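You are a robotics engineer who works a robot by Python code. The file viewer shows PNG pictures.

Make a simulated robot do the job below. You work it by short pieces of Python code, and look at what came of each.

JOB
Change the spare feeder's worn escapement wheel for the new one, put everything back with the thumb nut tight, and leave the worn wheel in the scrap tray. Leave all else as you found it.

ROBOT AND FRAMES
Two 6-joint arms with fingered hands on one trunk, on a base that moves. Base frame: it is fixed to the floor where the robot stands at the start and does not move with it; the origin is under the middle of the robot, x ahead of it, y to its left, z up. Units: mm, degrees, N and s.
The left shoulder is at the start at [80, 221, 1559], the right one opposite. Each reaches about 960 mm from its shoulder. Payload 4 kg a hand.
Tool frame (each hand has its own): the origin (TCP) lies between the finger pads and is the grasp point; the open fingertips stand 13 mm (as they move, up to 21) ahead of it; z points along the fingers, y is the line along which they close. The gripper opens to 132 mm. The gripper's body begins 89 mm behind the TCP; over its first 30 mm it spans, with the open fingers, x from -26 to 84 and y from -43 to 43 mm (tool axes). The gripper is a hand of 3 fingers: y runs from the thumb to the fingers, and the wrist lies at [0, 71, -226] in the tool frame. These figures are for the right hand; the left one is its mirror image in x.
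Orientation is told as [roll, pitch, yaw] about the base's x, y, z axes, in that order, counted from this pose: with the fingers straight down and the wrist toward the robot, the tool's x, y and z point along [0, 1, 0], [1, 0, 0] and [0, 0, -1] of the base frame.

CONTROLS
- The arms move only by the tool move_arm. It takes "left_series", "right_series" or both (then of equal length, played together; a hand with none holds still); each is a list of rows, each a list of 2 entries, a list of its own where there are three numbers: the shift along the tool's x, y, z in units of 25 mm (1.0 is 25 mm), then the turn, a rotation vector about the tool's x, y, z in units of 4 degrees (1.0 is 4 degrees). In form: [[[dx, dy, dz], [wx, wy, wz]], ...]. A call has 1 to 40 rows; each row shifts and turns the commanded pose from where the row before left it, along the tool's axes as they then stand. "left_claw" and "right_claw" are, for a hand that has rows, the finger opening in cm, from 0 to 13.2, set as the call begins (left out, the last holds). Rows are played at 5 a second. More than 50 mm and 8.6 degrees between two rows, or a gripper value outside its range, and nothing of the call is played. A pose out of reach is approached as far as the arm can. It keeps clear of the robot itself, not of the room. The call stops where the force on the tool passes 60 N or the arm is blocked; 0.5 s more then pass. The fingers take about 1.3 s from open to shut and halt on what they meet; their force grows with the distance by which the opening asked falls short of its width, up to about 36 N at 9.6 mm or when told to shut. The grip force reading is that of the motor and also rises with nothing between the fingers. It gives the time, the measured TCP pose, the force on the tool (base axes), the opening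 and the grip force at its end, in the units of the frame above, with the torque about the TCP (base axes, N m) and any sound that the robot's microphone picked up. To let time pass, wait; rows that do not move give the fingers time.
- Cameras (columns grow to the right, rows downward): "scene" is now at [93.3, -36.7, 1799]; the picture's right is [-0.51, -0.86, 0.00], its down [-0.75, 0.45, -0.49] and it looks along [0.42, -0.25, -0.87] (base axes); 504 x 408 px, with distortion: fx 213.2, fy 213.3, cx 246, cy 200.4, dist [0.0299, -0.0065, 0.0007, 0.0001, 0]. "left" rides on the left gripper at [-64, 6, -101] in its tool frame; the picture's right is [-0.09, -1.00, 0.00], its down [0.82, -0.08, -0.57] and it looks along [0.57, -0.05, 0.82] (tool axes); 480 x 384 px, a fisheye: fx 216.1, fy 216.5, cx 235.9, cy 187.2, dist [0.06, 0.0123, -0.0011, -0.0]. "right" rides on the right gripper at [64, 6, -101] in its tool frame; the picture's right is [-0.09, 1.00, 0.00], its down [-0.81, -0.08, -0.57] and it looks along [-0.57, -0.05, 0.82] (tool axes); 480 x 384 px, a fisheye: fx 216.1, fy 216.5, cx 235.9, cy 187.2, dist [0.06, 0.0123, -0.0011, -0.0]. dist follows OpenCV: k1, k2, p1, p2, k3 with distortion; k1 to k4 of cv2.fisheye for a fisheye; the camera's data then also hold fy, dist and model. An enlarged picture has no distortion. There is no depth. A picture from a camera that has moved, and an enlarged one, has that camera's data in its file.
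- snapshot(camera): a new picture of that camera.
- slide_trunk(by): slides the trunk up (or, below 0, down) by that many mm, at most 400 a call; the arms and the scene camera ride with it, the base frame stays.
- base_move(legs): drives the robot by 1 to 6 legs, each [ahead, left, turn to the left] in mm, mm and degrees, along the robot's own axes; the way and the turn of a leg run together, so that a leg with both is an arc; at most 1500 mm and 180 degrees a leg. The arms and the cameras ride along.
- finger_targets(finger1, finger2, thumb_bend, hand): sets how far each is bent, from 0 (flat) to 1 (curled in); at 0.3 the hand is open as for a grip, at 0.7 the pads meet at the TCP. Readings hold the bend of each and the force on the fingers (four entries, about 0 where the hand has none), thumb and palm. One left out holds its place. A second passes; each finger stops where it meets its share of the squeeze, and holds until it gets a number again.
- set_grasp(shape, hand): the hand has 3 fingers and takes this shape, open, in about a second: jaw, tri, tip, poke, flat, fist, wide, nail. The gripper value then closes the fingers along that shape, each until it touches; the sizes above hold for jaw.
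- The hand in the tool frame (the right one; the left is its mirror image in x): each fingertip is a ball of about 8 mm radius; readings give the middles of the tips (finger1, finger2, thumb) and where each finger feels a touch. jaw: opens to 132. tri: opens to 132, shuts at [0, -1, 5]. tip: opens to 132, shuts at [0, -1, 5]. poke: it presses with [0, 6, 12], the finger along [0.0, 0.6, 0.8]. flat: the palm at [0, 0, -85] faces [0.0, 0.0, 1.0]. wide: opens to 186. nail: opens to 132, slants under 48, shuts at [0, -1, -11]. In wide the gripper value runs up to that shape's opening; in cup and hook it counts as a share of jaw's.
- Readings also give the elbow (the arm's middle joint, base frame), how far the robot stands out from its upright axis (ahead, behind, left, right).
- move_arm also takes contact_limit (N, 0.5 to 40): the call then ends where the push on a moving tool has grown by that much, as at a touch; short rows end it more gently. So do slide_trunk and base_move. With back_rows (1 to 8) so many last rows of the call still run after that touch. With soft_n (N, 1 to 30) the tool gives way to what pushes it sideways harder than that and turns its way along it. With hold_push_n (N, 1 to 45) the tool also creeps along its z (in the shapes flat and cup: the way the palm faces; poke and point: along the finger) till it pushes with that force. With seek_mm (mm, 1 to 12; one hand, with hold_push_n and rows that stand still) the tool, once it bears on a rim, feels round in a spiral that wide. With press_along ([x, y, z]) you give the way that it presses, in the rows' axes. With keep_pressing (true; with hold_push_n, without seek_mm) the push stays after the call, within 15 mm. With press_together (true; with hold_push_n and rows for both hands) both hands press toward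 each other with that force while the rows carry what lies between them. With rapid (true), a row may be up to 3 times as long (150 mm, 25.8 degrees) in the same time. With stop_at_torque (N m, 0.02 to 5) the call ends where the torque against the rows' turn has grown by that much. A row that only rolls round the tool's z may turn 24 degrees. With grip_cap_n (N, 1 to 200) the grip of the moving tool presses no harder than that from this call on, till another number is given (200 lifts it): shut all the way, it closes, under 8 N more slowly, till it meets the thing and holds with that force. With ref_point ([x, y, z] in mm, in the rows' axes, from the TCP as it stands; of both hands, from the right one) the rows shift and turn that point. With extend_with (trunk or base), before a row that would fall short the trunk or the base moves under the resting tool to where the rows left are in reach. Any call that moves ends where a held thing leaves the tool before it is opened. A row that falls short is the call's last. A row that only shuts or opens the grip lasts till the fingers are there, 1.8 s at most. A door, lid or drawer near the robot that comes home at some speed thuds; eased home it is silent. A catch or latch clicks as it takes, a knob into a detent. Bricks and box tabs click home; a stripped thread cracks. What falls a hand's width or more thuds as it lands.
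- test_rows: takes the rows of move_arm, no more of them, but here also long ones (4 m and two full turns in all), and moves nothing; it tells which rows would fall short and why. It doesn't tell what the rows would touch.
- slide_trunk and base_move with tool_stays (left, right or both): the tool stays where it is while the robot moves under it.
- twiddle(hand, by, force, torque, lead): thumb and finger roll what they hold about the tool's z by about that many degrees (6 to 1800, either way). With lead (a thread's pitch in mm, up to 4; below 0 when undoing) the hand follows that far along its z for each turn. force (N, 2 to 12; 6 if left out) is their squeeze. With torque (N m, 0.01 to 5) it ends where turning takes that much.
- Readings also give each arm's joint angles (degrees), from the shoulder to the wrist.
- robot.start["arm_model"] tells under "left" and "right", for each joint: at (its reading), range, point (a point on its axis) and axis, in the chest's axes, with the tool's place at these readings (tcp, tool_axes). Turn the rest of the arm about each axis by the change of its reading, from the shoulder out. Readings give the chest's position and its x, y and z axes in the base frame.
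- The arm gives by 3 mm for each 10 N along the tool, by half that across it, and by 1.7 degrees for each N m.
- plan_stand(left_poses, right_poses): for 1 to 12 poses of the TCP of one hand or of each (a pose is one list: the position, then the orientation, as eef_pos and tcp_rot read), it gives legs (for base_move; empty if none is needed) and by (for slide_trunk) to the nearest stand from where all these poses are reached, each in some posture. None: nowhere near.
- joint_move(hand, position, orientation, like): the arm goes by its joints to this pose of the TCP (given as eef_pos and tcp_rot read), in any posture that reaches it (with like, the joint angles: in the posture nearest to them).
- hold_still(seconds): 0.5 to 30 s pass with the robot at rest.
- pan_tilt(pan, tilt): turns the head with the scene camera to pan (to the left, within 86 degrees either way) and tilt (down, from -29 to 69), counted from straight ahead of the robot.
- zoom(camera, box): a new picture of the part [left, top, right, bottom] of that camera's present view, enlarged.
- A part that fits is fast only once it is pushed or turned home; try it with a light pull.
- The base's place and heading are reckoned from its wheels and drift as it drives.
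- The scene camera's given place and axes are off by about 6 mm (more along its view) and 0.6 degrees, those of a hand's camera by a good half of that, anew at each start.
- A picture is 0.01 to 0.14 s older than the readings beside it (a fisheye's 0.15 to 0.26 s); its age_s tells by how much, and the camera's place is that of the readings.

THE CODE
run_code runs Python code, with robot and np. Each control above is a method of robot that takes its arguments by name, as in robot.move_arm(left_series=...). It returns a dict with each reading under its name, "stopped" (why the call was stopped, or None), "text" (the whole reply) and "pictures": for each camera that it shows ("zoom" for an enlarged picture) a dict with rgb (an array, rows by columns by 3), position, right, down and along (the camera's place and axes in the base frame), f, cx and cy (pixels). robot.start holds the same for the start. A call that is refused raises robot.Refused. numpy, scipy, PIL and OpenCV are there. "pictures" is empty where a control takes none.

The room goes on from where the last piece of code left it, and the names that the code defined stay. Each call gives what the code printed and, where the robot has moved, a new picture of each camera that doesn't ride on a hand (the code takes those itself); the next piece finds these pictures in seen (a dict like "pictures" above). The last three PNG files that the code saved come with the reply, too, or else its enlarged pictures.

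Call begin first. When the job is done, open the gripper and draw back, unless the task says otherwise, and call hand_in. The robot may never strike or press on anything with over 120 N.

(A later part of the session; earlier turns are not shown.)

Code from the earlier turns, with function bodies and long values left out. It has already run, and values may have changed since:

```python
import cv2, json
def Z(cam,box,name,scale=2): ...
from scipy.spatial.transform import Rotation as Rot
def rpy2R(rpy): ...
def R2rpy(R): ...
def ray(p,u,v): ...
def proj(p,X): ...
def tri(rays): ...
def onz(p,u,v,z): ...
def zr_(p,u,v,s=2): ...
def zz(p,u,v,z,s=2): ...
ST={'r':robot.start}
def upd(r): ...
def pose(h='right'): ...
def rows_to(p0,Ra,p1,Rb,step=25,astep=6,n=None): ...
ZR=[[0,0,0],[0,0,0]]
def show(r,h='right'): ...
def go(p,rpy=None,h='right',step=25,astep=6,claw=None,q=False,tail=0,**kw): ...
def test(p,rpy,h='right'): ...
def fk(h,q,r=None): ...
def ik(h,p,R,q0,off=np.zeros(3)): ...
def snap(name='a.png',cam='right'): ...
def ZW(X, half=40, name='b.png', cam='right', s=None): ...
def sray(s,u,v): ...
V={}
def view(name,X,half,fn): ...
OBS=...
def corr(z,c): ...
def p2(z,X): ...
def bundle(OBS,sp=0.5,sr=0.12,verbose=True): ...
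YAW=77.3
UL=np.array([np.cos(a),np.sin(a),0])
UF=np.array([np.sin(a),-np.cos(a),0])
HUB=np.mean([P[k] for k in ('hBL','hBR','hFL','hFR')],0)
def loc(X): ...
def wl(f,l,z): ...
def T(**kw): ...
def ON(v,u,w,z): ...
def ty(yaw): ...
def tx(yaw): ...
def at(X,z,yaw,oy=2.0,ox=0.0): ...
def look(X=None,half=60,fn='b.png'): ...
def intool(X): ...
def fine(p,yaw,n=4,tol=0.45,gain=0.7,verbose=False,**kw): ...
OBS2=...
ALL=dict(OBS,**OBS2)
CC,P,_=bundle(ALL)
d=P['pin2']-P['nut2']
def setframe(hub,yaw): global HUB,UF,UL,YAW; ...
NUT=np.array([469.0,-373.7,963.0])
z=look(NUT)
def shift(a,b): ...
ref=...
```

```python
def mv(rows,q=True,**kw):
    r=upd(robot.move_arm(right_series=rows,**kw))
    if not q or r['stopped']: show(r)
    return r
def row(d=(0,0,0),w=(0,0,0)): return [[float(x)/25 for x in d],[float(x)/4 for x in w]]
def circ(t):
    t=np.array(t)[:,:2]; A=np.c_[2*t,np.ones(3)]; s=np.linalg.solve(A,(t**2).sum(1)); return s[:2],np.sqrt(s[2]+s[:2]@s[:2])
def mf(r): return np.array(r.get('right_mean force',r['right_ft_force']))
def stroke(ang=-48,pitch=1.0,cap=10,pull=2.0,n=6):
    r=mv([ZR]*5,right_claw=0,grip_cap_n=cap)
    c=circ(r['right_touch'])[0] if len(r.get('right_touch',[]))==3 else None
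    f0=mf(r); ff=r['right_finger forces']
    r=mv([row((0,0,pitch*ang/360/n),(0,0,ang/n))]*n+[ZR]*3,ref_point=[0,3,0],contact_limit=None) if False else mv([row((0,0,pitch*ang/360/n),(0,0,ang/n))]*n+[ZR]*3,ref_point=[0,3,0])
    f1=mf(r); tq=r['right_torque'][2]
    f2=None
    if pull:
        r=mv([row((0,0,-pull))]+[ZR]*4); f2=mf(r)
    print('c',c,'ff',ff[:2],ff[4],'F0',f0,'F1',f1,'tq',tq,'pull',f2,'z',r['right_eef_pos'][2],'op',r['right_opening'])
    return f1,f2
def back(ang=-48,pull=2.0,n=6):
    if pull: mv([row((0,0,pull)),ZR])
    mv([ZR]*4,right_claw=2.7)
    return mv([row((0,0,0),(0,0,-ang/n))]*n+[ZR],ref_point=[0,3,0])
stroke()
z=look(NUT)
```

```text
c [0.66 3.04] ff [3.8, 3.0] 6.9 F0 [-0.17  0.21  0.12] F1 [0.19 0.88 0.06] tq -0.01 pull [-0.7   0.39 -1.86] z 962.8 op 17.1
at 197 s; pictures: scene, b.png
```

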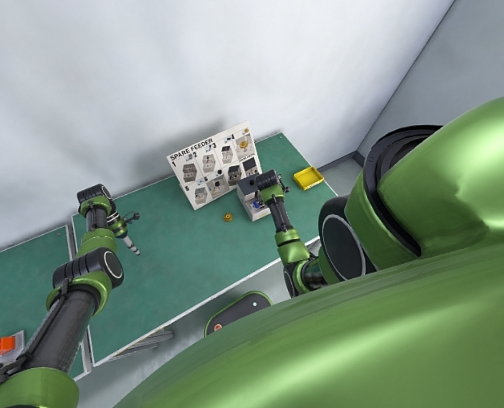

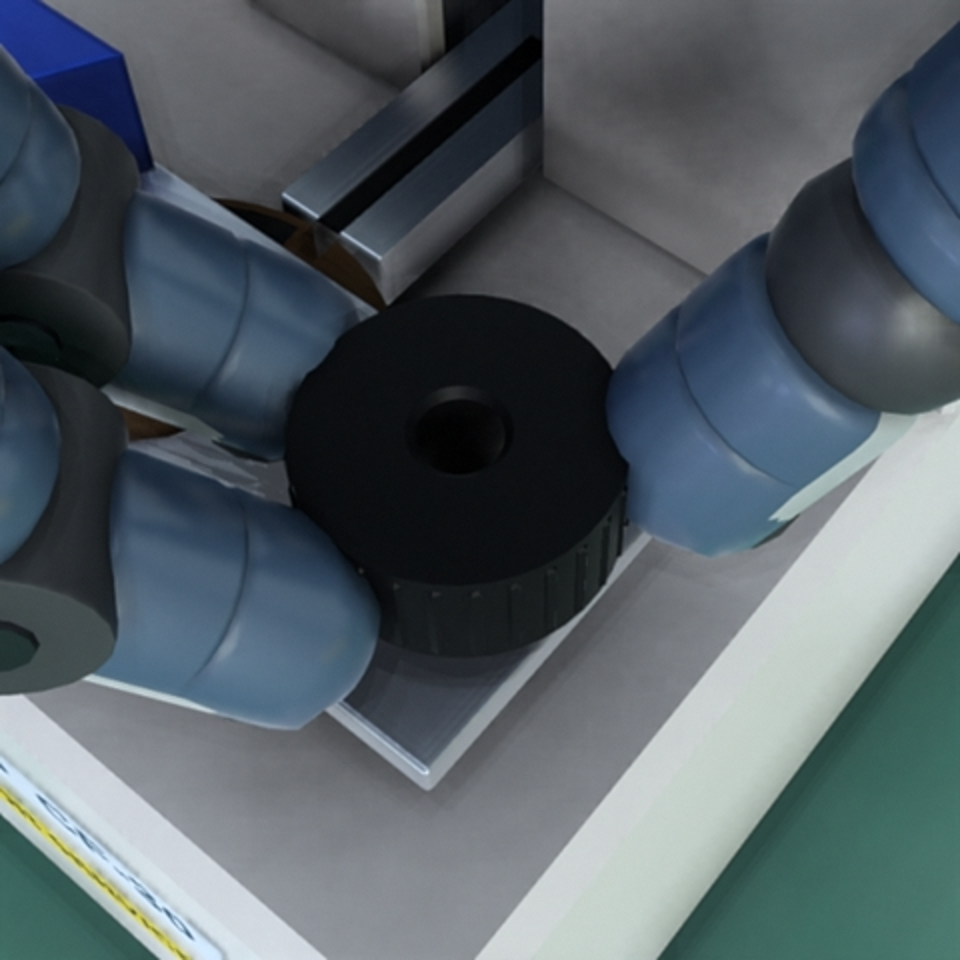

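```python
NS=1
def loop(n):
    global NS
    for i in range(n):
        r=back()
        if np.linalg.norm(r['right_ft_force'])>3: print('force on return',r['right_ft_force']); return
        f1,f2=stroke(); NS+=1
        if f2[2]>-0.8: print('free?'); return
        if np.linalg.norm(f1[:2])>3.5: print('side force'); return
loop(12)
print(NS); z=look(NUT)
```

```text
c [0.04 3.05] ff [3.8, 3.2] 7.4 F0 [-0.1  -0.11  0.13] F1 [-1.09  2.64 -0.02] tq -0.04 pull [-0.6   0.48 -2.09] z 964.4 op 18.6
c [1.61 2.45] ff [3.7, 2.9] 6.9 F0 [0.29 0.2  0.02] F1 [-0.49  2.09  0.31] tq -0.03 pull [-0.03  1.51 -2.4 ] z 964.9 op 17.8
c [1.31 2.84] ff [3.0, 2.8] 5.6 F0 [-0.06  0.32 -0.11] F1 [1.58 2.55 0.18] tq -0.03 pull [ 1.72  2.66 -3.2 ] z 963.7 op 18.7
c [-0.5   2.62] ff [4.8, 4.0] 7.8 F0 [0.14 0.52 0.  ] F1 [-2.    1.59  0.52] tq -0.04 pull [-2.65  1.42 -3.19] z 962.9 op 18.6
c [0.35 1.66] ff [5.1, 3.9] 8.9 F0 [-0.25  0.24 -0.01] F1 [-3.59 -0.34  0.18] tq -0.01 pull [-3.77  0.89 -2.14] z 964.6 op 19.2
side force
6
at 240 s; pictures: scene, b.png
```

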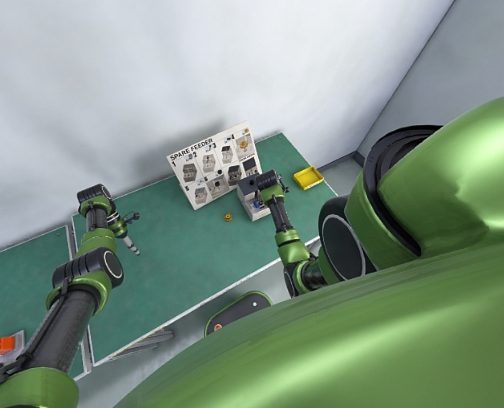

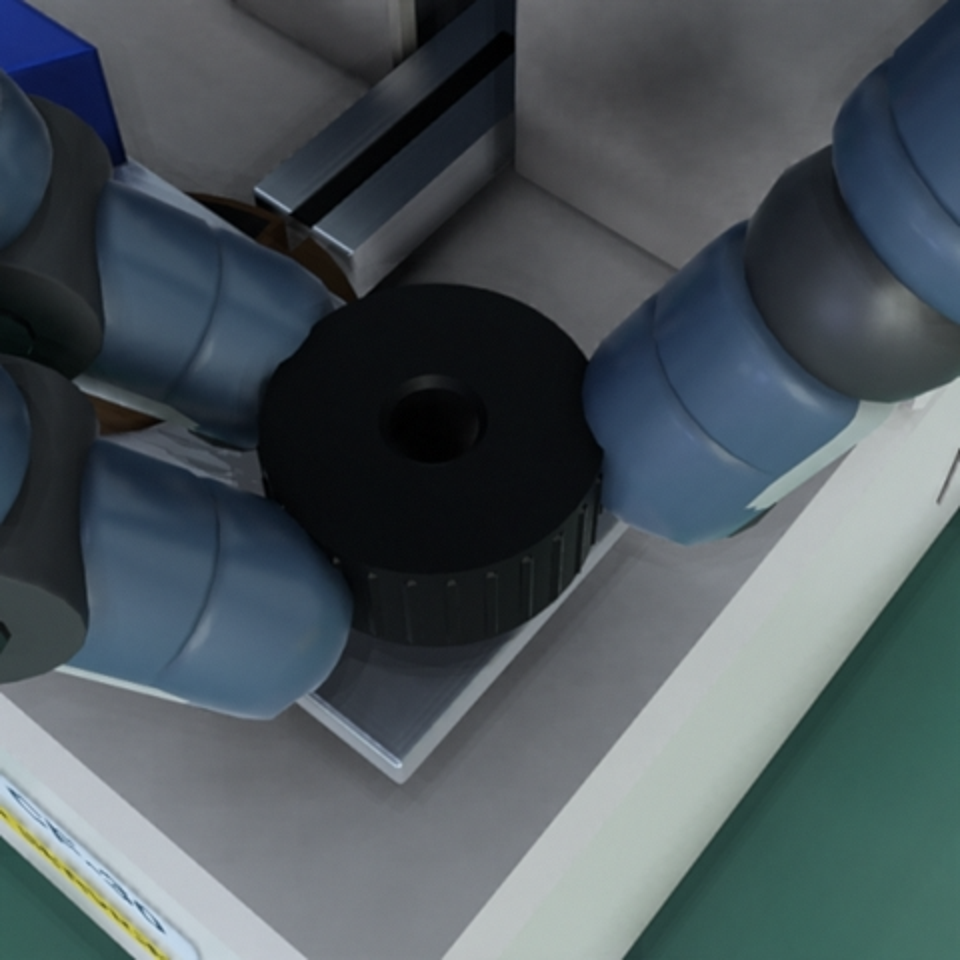

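```python
def ease(f,k=0.12):
    if np.linalg.norm(f[:2])>1.5:
        d=pose()[1].T@np.array([f[0],f[1],0])*k; mv([row(d),ZR])
def loop(n):
    global NS,LF
    for i in range(n):
        ease(LF)
        r=back()
        if np.linalg.norm(r['right_ft_force'])>3: print('force on return',r['right_ft_force']); return
        f1,f2=stroke(); NS+=1; LF=f1
        if f2[2]>-0.8: print('free?'); return
        if np.linalg.norm(f1[:2])>5.5: print('side force'); return
LF=np.array([-3.59,-0.34,0])
loop(12)
print(NS); z=look(NUT)
```

```text
c [-0.42  2.66] ff [4.1, 4.7] 7.9 F0 [-0.11  0.63  0.19] F1 [ 0.14  0.54 -0.27] tq -0.07 pull [-0.6  -0.4  -3.67] z 964.8 op 20.6
c [-1.11  2.31] ff [4.4, 4.5] 8.6 F0 [0.   0.16 0.06] F1 [-0.46  0.93 -0.05] tq -0.02 pull [-0.74  0.03 -3.56] z 964.0 op 18.5
c [0.29 2.43] ff [4.0, 2.6] 6.3 F0 [0.17 0.35 0.33] F1 [-0.29  1.73  1.21] tq -0.04 pull [ 0.11  1.28 -2.61] z 964.5 op 17.4
c [0.39 3.04] ff [5.2, 4.3] 9.0 F0 [-0.1   0.44 -0.07] F1 [-0.1  -0.87  0.12] tq -0.01 pull [-0.38 -0.61 -3.63] z 964.4 op 17.8
c [0.02 1.62] ff [4.2, 4.2] 8.9 F0 [-0.13 -0.01  0.17] F1 [-2.27  0.19 -0.38] tq 0.0 pull [-1.11 -0.13 -2.77] z 962.9 op 18.7
c [0.52 1.64] ff [4.5, 5.1] 7.5 F0 [0.36 1.26 0.32] F1 [-0.47  0.85  0.06] tq -0.04 pull [-0.79  0.02 -3.77] z 963.6 op 18.9
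c [-1.23  2.47] ff [3.6, 3.8] 6.0 F0 [-0.31  1.19  0.18] F1 [-2.    1.07 -0.04] tq -0.01 pull [-1.26  0.03 -3.09] z 963.7 op 17.0
c [-1.55  2.01] ff [3.5, 5.0] 7.5 F0 [ 0.07  0.92 -0.01] F1 [-1.98  0.02 -0.05] tq -0.01 pull [-1.24 -0.21 -1.85] z 963.4 op 18.0
c [-0.97  3.3 ] ff [4.3, 4.2] 9.0 F0 [-0.35  0.08  0.02] F1 [-0.84 -2.21 -0.41] tq -0.03 pull [-0.61 -1.48 -3.77] z 963.7 op 19.4
c [-0.69  2.71] ff [4.1, 5.6] 8.1 F0 [0.48 0.98 0.15] F1 [1.01 2.26 0.22] tq -0.02 pull [ 1.82  2.35 -1.59] z 963.5 op 19.0
c [-0.55  2.21] ff [4.7, 4.1] 7.3 F0 [0.12 0.95 0.05] F1 [-2.25  1.4   0.32] tq 0.01 pull [-0.36  2.32 -3.7 ] z 964.0 op 19.9
c [-0.45  1.82] ff [2.9, 3.4] 5.8 F0 [-0.15  0.62  0.12] F1 [-3.65 -1.01  0.02] tq -0.02 pull [-3.46 -0.36 -1.94] z 963.4 op 20.1
18
at 351 s; pictures: scene, b.png
```

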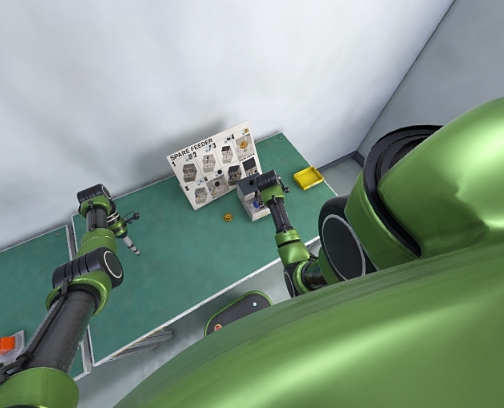

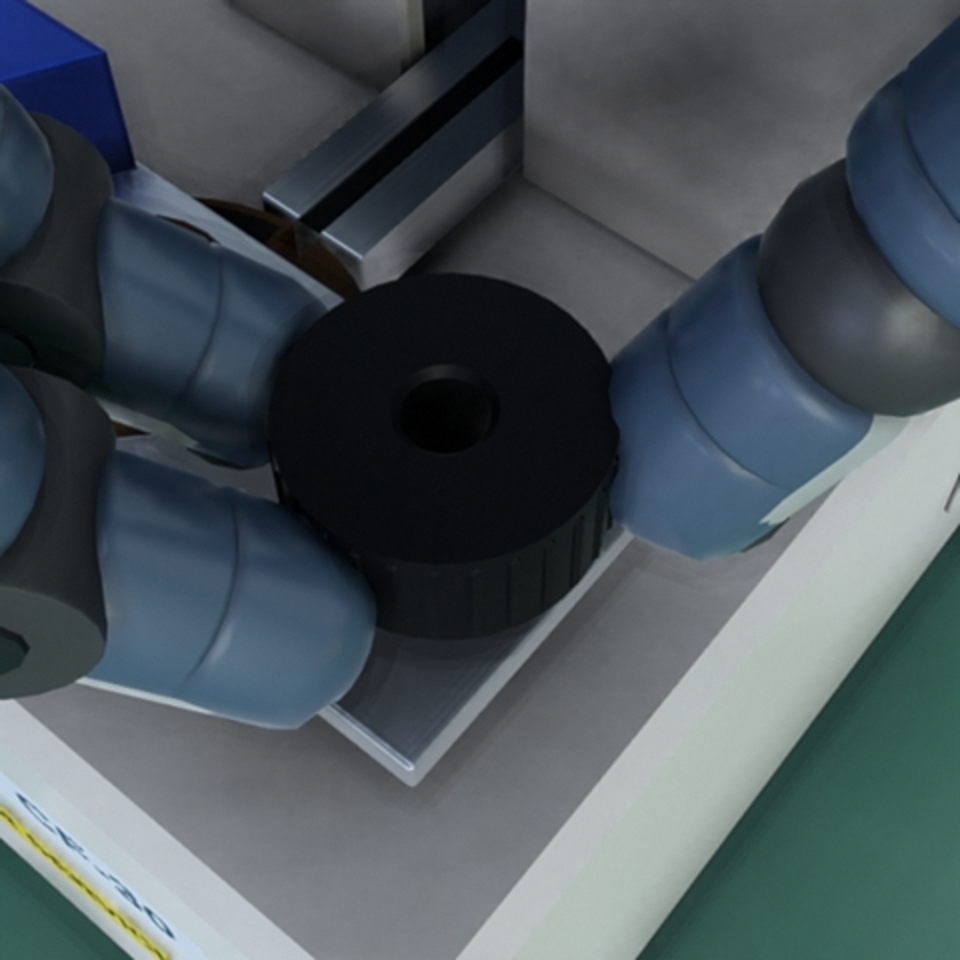

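```python
def loop(n,lift=0.12):
    global NS,LF
    for i in range(n):
        ease(LF)
        r=back()
        if np.linalg.norm(r['right_ft_force'])>3: print('force on return',r['right_ft_force']); return
        mv([row((0,0,-(lift if i else 1.5))),ZR])
        f1,f2=stroke(); NS+=1; LF=f1
        if f2[2]>-0.8: print('free?'); return
        if np.linalg.norm(f1[:2])>5.5: print('side force'); return
loop(12)
print(NS); z=look(NUT)
```

```text
c [-1.33  2.06] ff [3.1, 4.1] 6.4 F0 [0.2  0.3  0.32] F1 [ 0.62 -0.79 -0.09] tq -0.05 pull [-0.12 -0.48 -1.91] z 965.9 op 19.5
c [-1.27  2.85] ff [3.9, 5.6] 8.0 F0 [0.22 0.97 0.15] F1 [-1.71 -2.64  0.27] tq -0.05 pull [-0.9  -1.58 -3.68] z 964.4 op 18.0
c [-2.82  1.95] ff [2.5, 4.7] 6.3 F0 [ 0.43  0.6  -0.17] F1 [-1.49 -0.61  0.1 ] tq -0.01 pull [-1.62 -2.   -1.64] z 965.3 op 16.9
c [-2.66  2.84] ff [2.8, 4.3] 6.2 F0 [0.36 0.67 0.1 ] F1 [-0.65 -1.64  0.25] tq -0.03 pull [ 0.17 -3.08 -2.97] z 966.2 op 16.7
c [-2.1   3.16] ff [3.3, 5.2] 7.9 F0 [0.1  0.57 0.22] F1 [-0.66 -2.69 -0.01] tq -0.05 pull [ 0.6  -3.4  -3.04] z 965.0 op 18.7
c [-2.67  2.96] ff [2.8, 4.9] 7.7 F0 [-0.14  0.22 -0.01] F1 [-0.72 -2.73 -0.24] tq -0.03 pull [ 1.19 -1.83 -3.15] z 964.4 op 18.5
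c [-3.2   3.99] ff [2.5, 4.2] 6.9 F0 [0.   0.49 0.11] F1 [-0.04 -2.85 -0.03] tq -0.02 pull [ 0.65 -3.42 -1.84] z 965.6 op 18.4
c [-1.78  4.16] ff [3.7, 4.9] 8.2 F0 [-0.06  0.54 -0.28] F1 [ 0.73 -1.29  0.13] tq -0.01 pull [ 2.69 -1.85 -2.02] z 966.2 op 18.2
c [-1.89  2.77] ff [3.4, 5.3] 7.6 F0 [0.17 0.92 0.17] F1 [0.85 0.22 0.13] tq -0.05 pull [ 1.75 -0.95 -3.12] z 966.7 op 17.7
c [-2.38  4.78] ff [3.9, 2.0] 6.0 F0 [-0.07  0.39 -0.1 ] F1 [ 0.68 -1.87 -0.16] tq -0.03 pull [ 1.8  -1.86 -1.76] z 966.4 op 18.8
c [-1.43  3.81] ff [3.4, 3.4] 6.2 F0 [-0.14  0.65  0.26] F1 [ 1.02 -0.21 -0.05] tq -0.03 pull [ 1.55 -1.34 -2.21] z 966.4 op 18.5
c [-2.84  3.96] ff [3.0, 2.5] 5.6 F0 [-0.12  0.37  0.22] F1 [-0.57 -1.62  1.2 ] tq -0.01 pull [-0.34 -0.85 -3.82] z 966.8 op 19.6
30
at 467 s; pictures: scene, b.png
```

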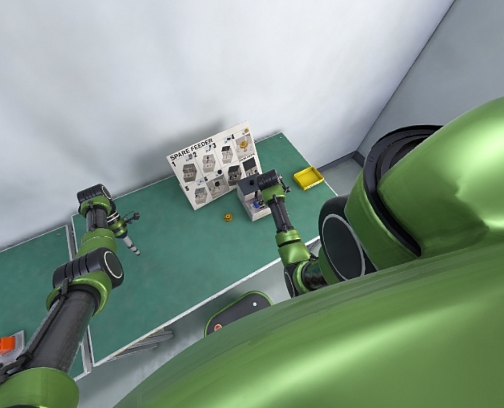

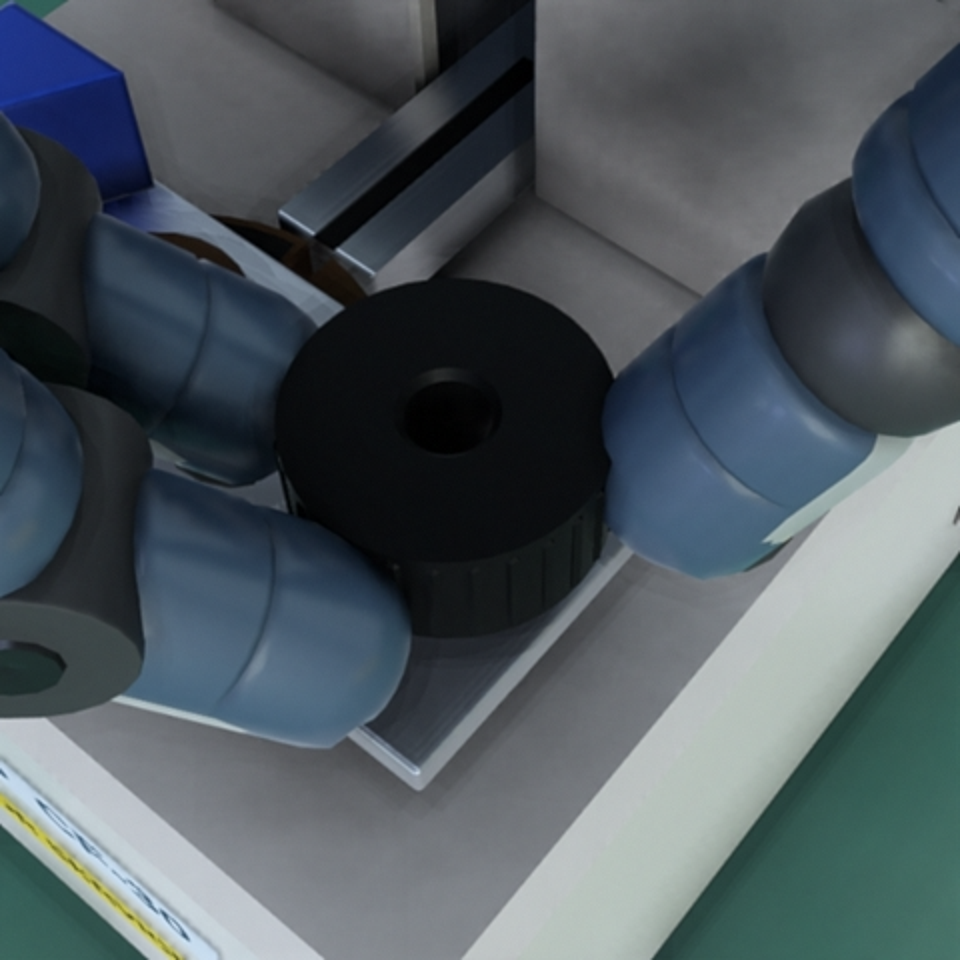

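```python
def nut_h(z,nutpx,cornerpx):
    c=ON(z,*cornerpx,942.6); st=c+15.5*UF+9.75*UL
    o,d=zr_(corr(z,CC),*nutpx); t=((st[:2]-o[:2])@d[:2])/(d[:2]@d[:2]); X=o+t*d
    return X, c
print(nut_h(z,(448,411),(420,772)))
LC=np.array([-2.5,3.9])
def stroke(ang=-48,pitch=1.0,cap=10,pull=2.0,n=6):
    global LC
    r=mv([ZR]*5,right_claw=0,grip_cap_n=cap)
    c=circ(r['right_touch'])[0] if len(r.get('right_touch',[]))==3 else np.array([0,3.]); LC=c
    f0=mf(r); ff=r['right_finger forces']
    r=mv([row((0,0,pitch*ang/360/n),(0,0,ang/n))]*n+[ZR]*3,ref_point=[0,3,0])
    f1=mf(r); tq=r['right_torque'][2]
    f2=None
    if pull:
        r=mv([row((0,0,-pull))]+[ZR]*4); f2=mf(r)
    print('c',c,'ff',ff[:2],ff[4],'F0',f0,'F1',f1,'tq',tq,'pull',f2,'z',r['right_eef_pos'][2],'op',r['right_opening'])
    return f1,f2
def loop(n,lift=0.12):
    global NS
    for i in range(n):
        r=back()
        if np.linalg.norm(r['right_ft_force'])>3: print('force on return',r['right_ft_force']); return
        e=(LC-[0,3])*0.5
        mv([row((e[0],e[1],-lift)),ZR])
        f1,f2=stroke(); NS+=1
        if f2[2]>-0.8: print('free?'); return
        if np.linalg.norm(f1[:2])>5.5: print('side force'); return
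loop(10)
print(NS); z=look(NUT)
```

```text
(array([ 467.45, -374.74,  966.7 ]), array([ 450.94, -382.87,  942.6 ]))
c [0.21 3.94] ff [4.8, 2.5] 6.2 F0 [-0.11  1.09  0.5 ] F1 [-0.02  1.32 -0.05] tq -0.04 pull [ 0.08  0.77 -3.15] z 966.8 op 19.9
c [-0.78  3.51] ff [4.1, 4.2] 8.4 F0 [0.1  0.28 0.29] F1 [ 2.6  -1.14 -0.13] tq -0.02 pull [ 2.67 -1.59 -1.78] z 965.8 op 19.3
c [0.04 2.9 ] ff [3.4, 3.7] 5.7 F0 [0.47 0.81 0.06] F1 [-0.97  1.33 -0.18] tq -0.03 pull [-0.28  1.55 -2.29] z 967.0 op 19.7
c [-0.26  3.06] ff [5.9, 5.2] 9.2 F0 [0.28 1.32 0.23] F1 [0.49 0.88 0.06] tq -0.01 pull [ 0.24 -0.03  0.16] z 967.3 op 17.0
free?
34
at 506 s; pictures: scene, b.png
```

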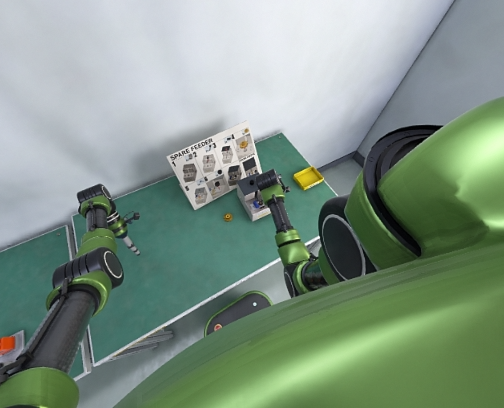

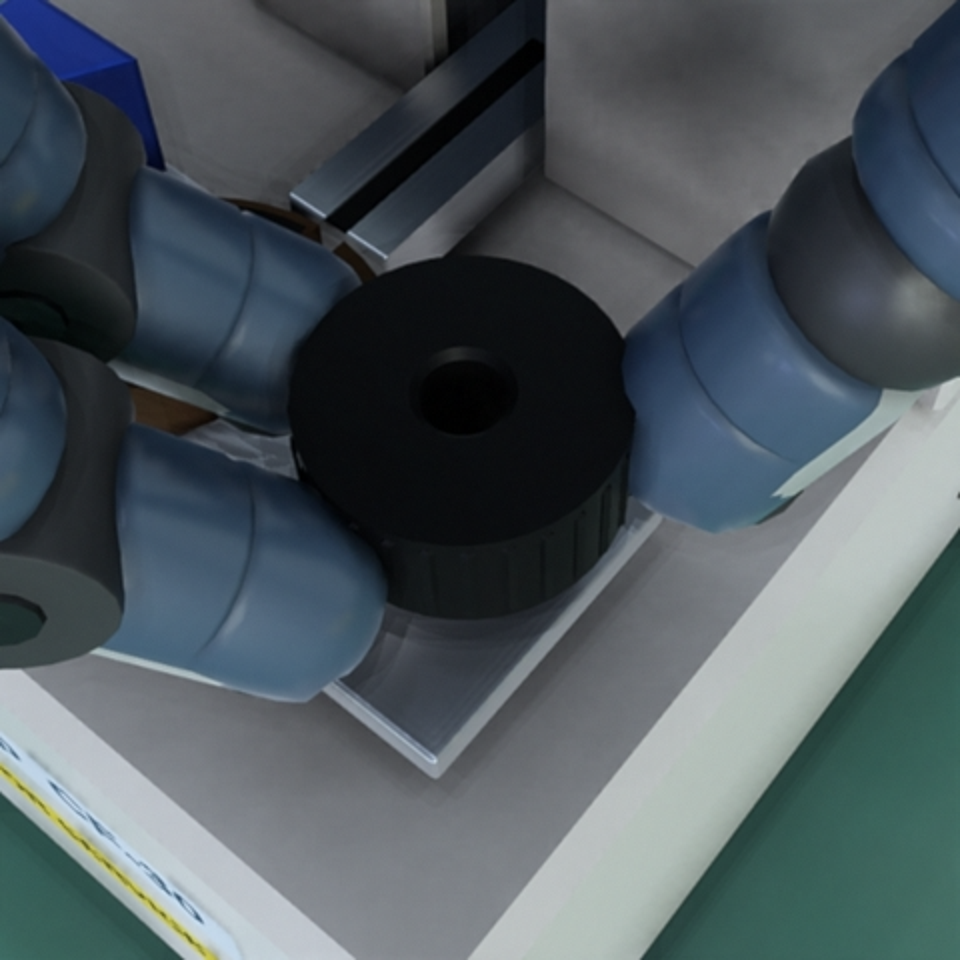

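```python
print(nut_h(z,(464,390),(437,762)))
r=mv([row((0,0,-1))]*6+[ZR]*3,contact_limit=2.5,q=False)
if not r['stopped']:
    r=mv([row((0,0,-4))]*8+[ZR]*3,contact_limit=3,q=False); print(r.get('right_touch'))
z=look(NUT,half=70)
```

```text
(array([ 468.43, -375.39,  968.92]), array([ 451.98, -383.59,  942.6 ]))
t 507.9 stop None pos [470.6, -376.1, 973.7] rot [0.0, 0.4, 129.8] F [-0.3, -0.3, 0.4] T [-0.02, 0.03, 0.01] open 17.0 gf 9.5 ff [6.1, 5.3, 0.1, 0.0, 10.1, 0.1]
t 510.3 stop None pos [471.6, -375.1, 1006.5] rot [0.0, 0.4, 129.8] F [-0.1, -0.1, -0.2] T [0.0, 0.0, 0.02] open 17.0 gf 10.5 ff [6.1, 5.3, 0.0, 0.0, 10.1, 0.0]
[[7.6, 13.4, 5.0], [-8.1, 13.5, 5.4], [0.7, -9.6, 4.0]]
at 511 s; pictures: scene, b.png
```

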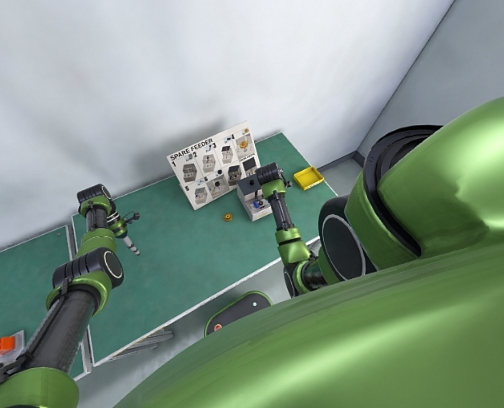

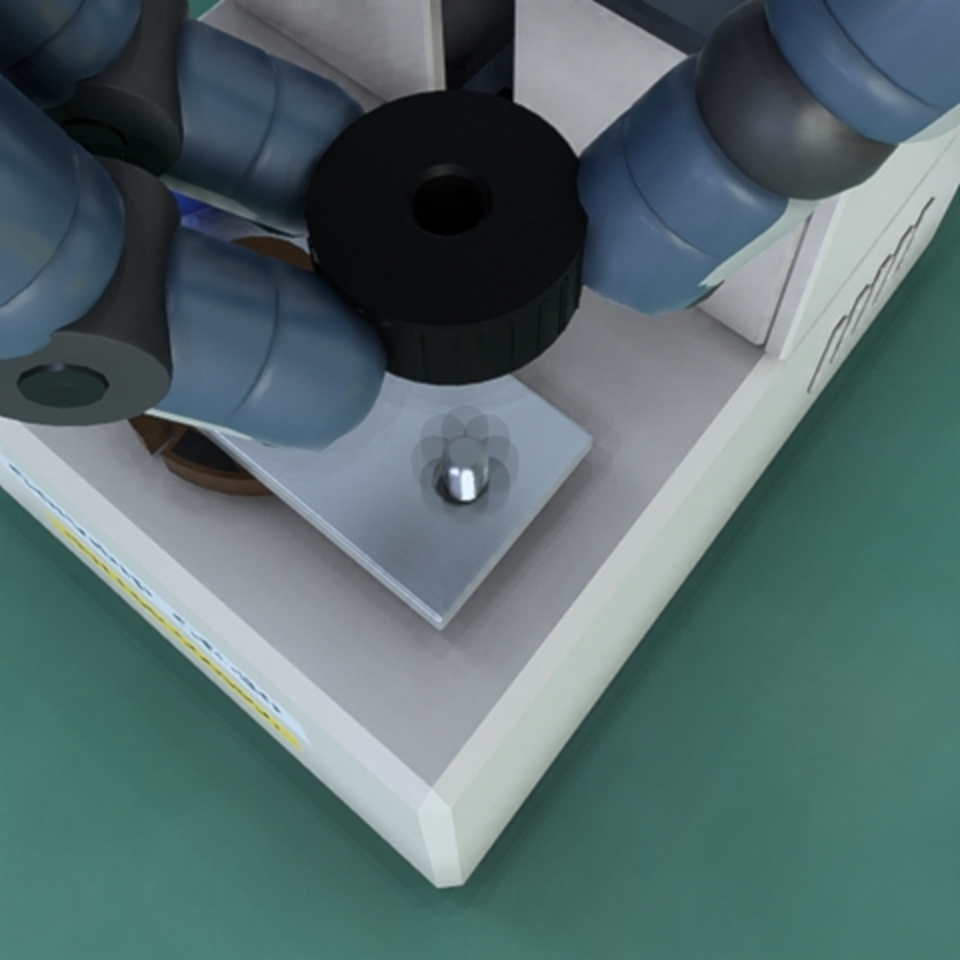

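```python
V['nutoff']=z
NP=np.array([390,-475,0.])
go([420,-440,1008],[0,0,105],q=True,step=15,astep=5)
go(at(NP,960,90,oy=3),[0,0,90],q=True,step=15)
go(at(NP,882,90,oy=3),[0,0,90],step=15)
r=mv([row((0,0,1))]*18,contact_limit=2.0,q=False)
r=upd(robot.hold_still(seconds=0.6)); show(r); print(mf(r))
z=look()
```

```text
t 515.6 stop None pos [388.9, -479.0, 883.6] rot [0.2, 0.0, 89.9] F [0.3, 0.3, 0.7] T [-0.04, 0.01, 0.0] open 16.9 gf 10.0 ff [6.0, 5.4, 0.1, 0.0, 9.9, 0.1]
t 519.7 stop stopped in row 18 (right hand): the force on the tool changed by as much as was asked; the commanded pose now lies on the row's line, as far along as the tool got pos [390.6, -478.5, 868.5] rot [0.2, 0.0, 89.9] F [0.0, 0.2, 0.9] T [0.0, 0.02, 0.0] open 18.4 gf 10.2 ff [6.5, 6.0, 0.0, 0.0, 10.9, 0.0]
t 520.3 stop None pos [390.5, -478.4, 868.5] rot [0.2, 0.1, 89.9] F [-0.5, 0.4, -0.1] T [0.0, 0.05, 0.02] open 18.4 gf 10.6 ff [6.4, 6.2, 0.0, 0.0, 10.9, 0.0]
[ 0.22 -0.1  -0.07]
at 521 s; pictures: scene, b.png
```

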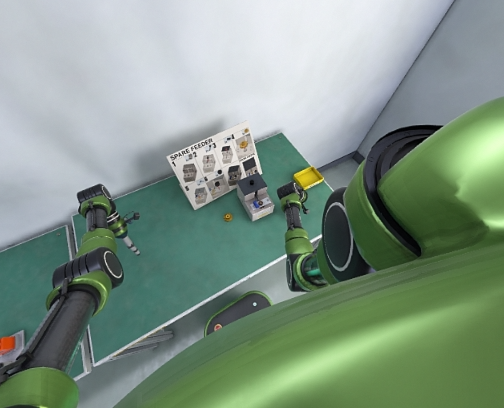

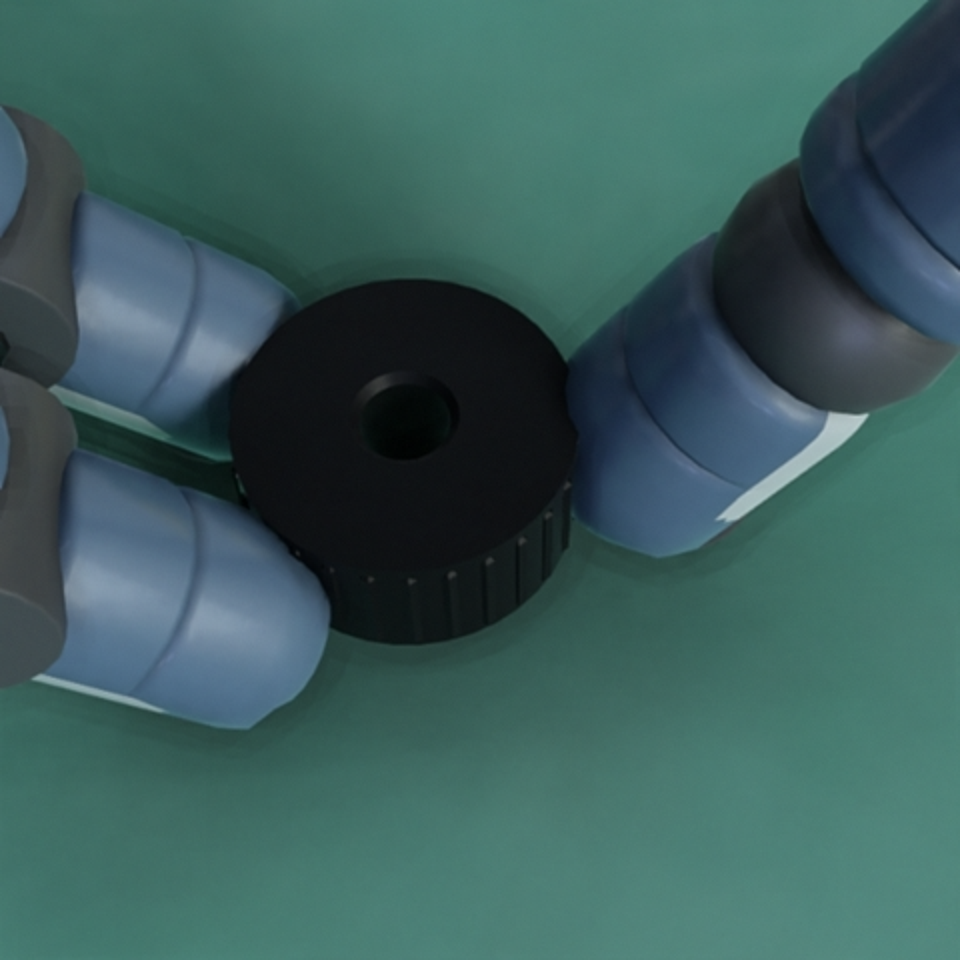

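```python
r=mv([ZR]*6,hold_push_n=1.5,q=False); print(mf(r))
r=mv([ZR]*6,right_claw=3.4,q=False)
z=look(fn='a.png')
r=mv([row((0,0,-8))]*5+[ZR],q=False)
z=look([390,-475,865]); V['nutdown']=z
```

```text
t 522.1 stop None pos [388.5, -478.5, 869.8] rot [0.2, 0.0, 89.9] F [-0.9, 0.1, 1.7] T [0.02, -0.02, 0.0] open 17.4 gf 10.6 ff [6.1, 5.6, 0.0, 0.0, 10.1, 0.0]
[-0.06 -0.02  1.44]
t 524.3 stop None pos [389.8, -478.5, 867.0] rot [0.2, 0.1, 89.9] F [-0.6, 0.7, 0.6] T [0.02, 0.01, 0.02] open 33.7 gf 0.0 ff [0.0, 0.0, 0.0, 0.0, 0.0, 0.1]
t 526.3 stop None pos [388.3, -477.7, 908.0] rot [0.2, 0.0, 89.8] F [0.9, 0.7, -0.4] T [0.01, -0.02, 0.02] open 34.0 gf 0.1 ff [0.1, 0.0, 0.0, 0.1, 0.0, 0.0]
at 527 s; pictures: scene, a.png, b.png
```

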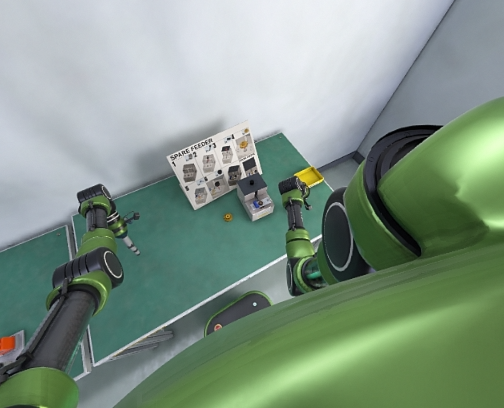

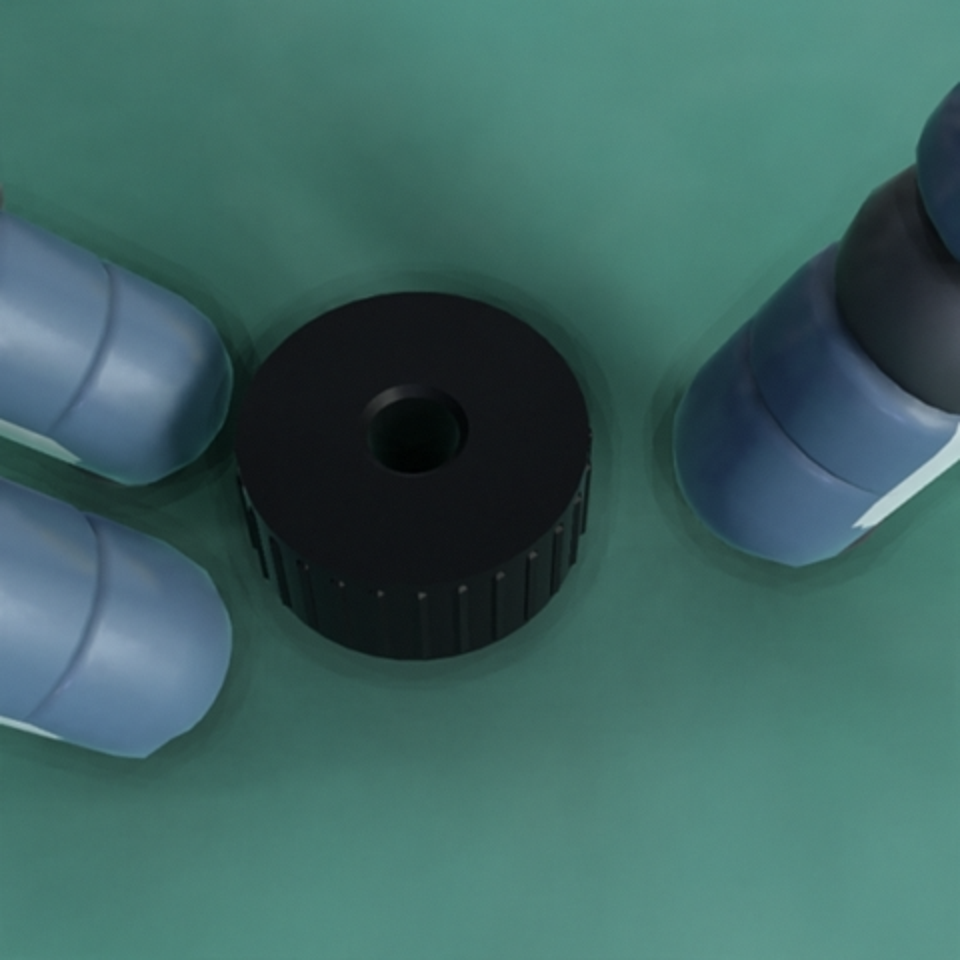

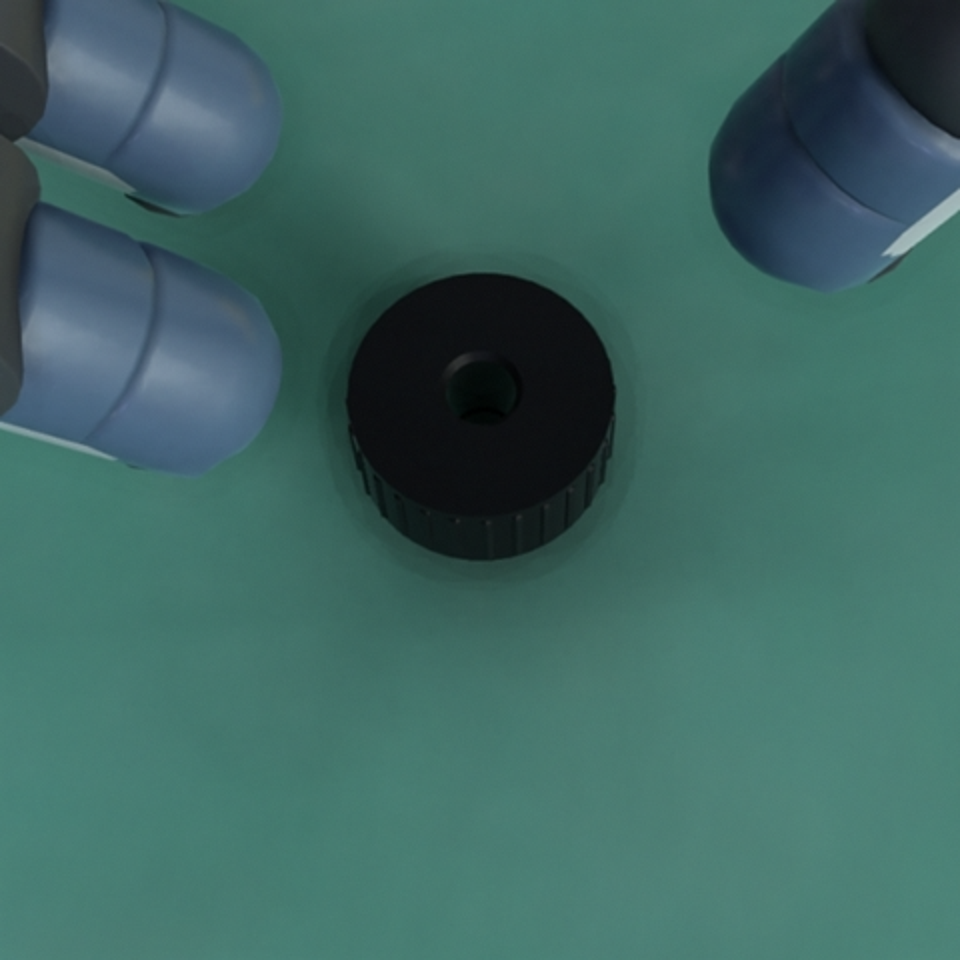

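```python
vs=[v for v in V.values()]
CT=np.mean([v['tcp'][1].T@(v['position']-v['tcp'][0]) for v in vs],0)
CA=np.mean([v['tcp'][1].T@np.array([v['right'],v['down'],v['along']]).T for v in vs],0)
u_,_,vt_=np.linalg.svd(CA); CA=u_@vt_
print(CT,CA, np.std([v['tcp'][1].T@(v['position']-v['tcp'][0]) for v in vs],0))
def toolcam(z):
    # camera expressed in the tool frame (fixed mount, corrected)
    dR=Rot.from_rotvec(CC[3:6],degrees=True).as_matrix(); A=dR@CA
    o={k:z[k] for k in ('f','cx','cy')}; o['position']=CT+CC[:3]; o['right']=A[:,0];o['down']=A[:,1];o['along']=A[:,2]; return o
def tcpz(z):
    return 0.5*(z['tcp'][0][2]+(z['position']-z['tcp'][1]@CT)[2])
def TL(z,u,v,zw=None,zt=None):
    # pixel -> tool-frame point, on the plane of world height zw (or tool depth zt)
    o,d=zr_(toolcam(z),u,v)
    if zt is None: zt=tcpz(z)-zw
    return o+d*(zt-o[2])/d[2]
NUTB=np.array([389.3,-475.4,871.3])
print(ON('nutdown',482,387,871.3))
go([390,-470,1005],[0,0,YAW],q=True,claw=2.0)
G=wl(0,26.4,0)
go(at(G,1005,YAW,oy=0),[0,0,YAW],q=True)
go(at(G,982,YAW,oy=0),[0,0,YAW],step=8,contact_limit=3,tail=2)
z=look(wl(0,15,950),half=75); V['plate0']=z
```

```text
[  64.21    5.55 -101.42] [[ 0.09  0.81 -0.57]
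 [-1.    0.08 -0.05]
 [-0.    0.58  0.82]] [0.92 0.67 0.95]
[ 388.5  -477.17  871.3 ]
t 531.7 stop None pos [476.7, -309.8, 982.6] rot [-0.2, -0.1, 85.4] F [0.4, -0.5, -0.3] T [0.01, 0.03, 0.0] open 19.7 gf 0.1 ff [0.0, 0.0, 0.0, 0.1, 0.0, 0.1]
at 532 s; pictures: scene, b.png
```

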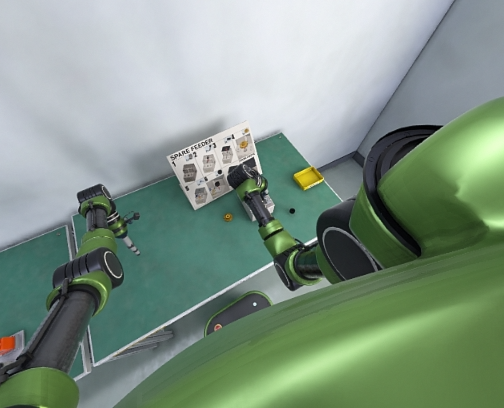

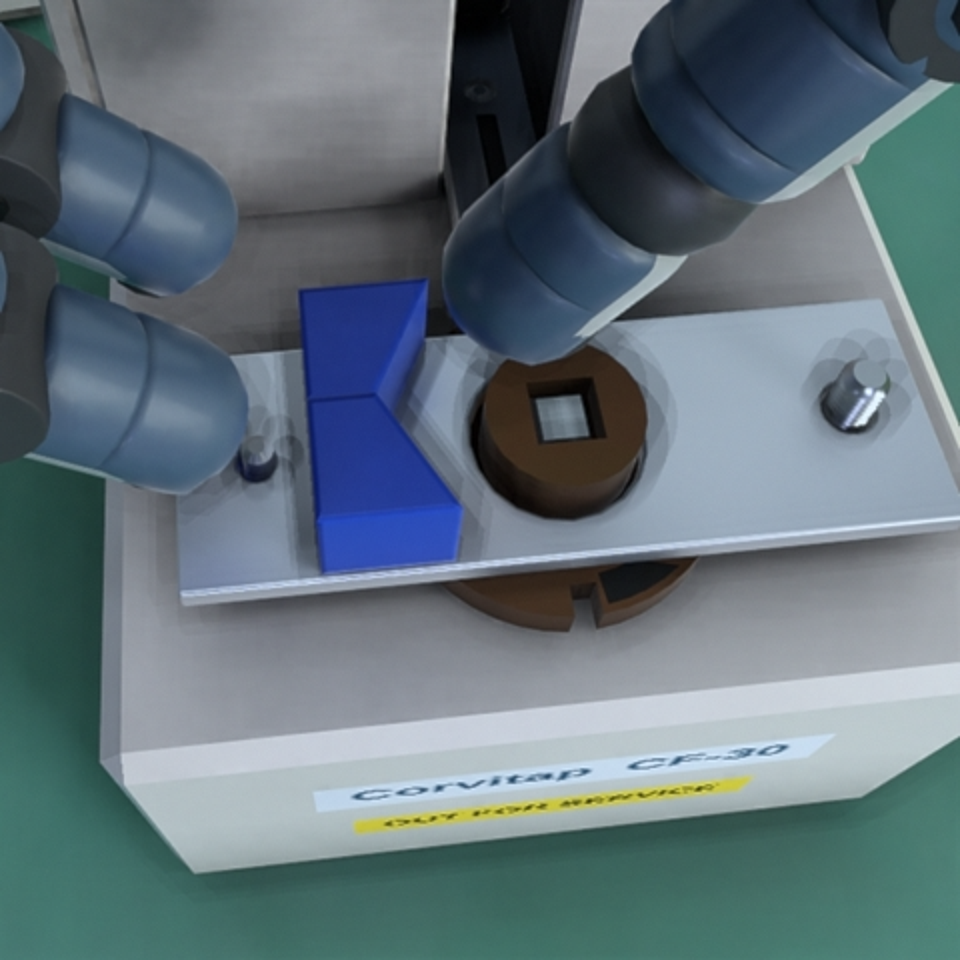

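```python
print('held nut',TL(V['nutoff'],451,199,zt=-2.5), np.linalg.norm(TL(V['nutoff'],307,207,zt=-2.5)-TL(V['nutoff'],587,225,zt=-2.5)))
print('tcpz',tcpz(z))
B={k:TL(z,*uv,958.6) for k,uv in dict(BL=(300,290),BR=(428,279),FL=(318,517),FR=(461,505),V=(376,394)).items()}
print(B); print('hub',TL(z,567,410,948.7),'stud',TL(z,872,372,950),'pin',TL(z,256,445,946))
print(ON(z,567,410,948.7))
```

```text
held nut [ 1.56  2.51 -2.5 ] 25.055004376745682
tcpz 983.4476045621602
{'BL': array([-12.55,   4.57,  24.85]), 'BR': array([-12.65, -11.11,  24.85]), 'FL': array([16.66,  4.45, 24.85]), 'FR': array([ 16.77, -11.11,  24.85]), 'V': array([ 2.43, -3.24, 24.85])}
hub [  1.67 -26.93  34.75] stud [  0.74 -65.31  33.45] pin [ 1.42 11.46 37.45]
[ 470.51 -336.65  948.7 ]
at 532 s; pictures: none, as the robot has not moved
```

```python
CC[0]-=1.2; CC[2]-=0.4
mv([row((0.6,0,0)),ZR],right_claw=1.5)
r=mv([row((0,0,4))]*4+[row((0,0,1))]*4+[ZR]*2,contact_limit=2,q=False)
z=look(wl(0,15,950),half=75,fn='a.png'); print(tcpz(z))
if not r['stopped']:
    r=mv([row((0,0,0.5))]*10,contact_limit=1.5,q=False)
    z=look(wl(0,15,950),half=75,fn='b.png'); print(tcpz(z), ST['r'].get('right_touch'))
```

```text
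t 535.6 stop None pos [474.3, -309.8, 963.7] rot [-0.2, -0.1, 85.4] F [0.6, 0.1, 0.9] T [-0.04, 0.01, 0.01] open 15.6 gf 0.0 ff [0.0, 0.1, 0.1, 0.0, 1.1, 0.0]
964.2476045621602
t 537.2 stop stopped in row 3 (right hand): the force on the tool changed by as much as was asked; the commanded pose now lies on the row's line, as far along as the tool got pos [474.1, -309.9, 963.6] rot [-0.2, -0.1, 85.4] F [-0.1, 0.7, 1.0] T [-0.01, 0.01, -0.01] open 16.6 gf 0.1 ff [0.0, 0.1, 0.0, 0.0, 0.4, 0.0]
964.6913421909298 [None, None, [-0.1, -18.4, 15.3]]
at 538 s; pictures: scene, a.png, b.png
```

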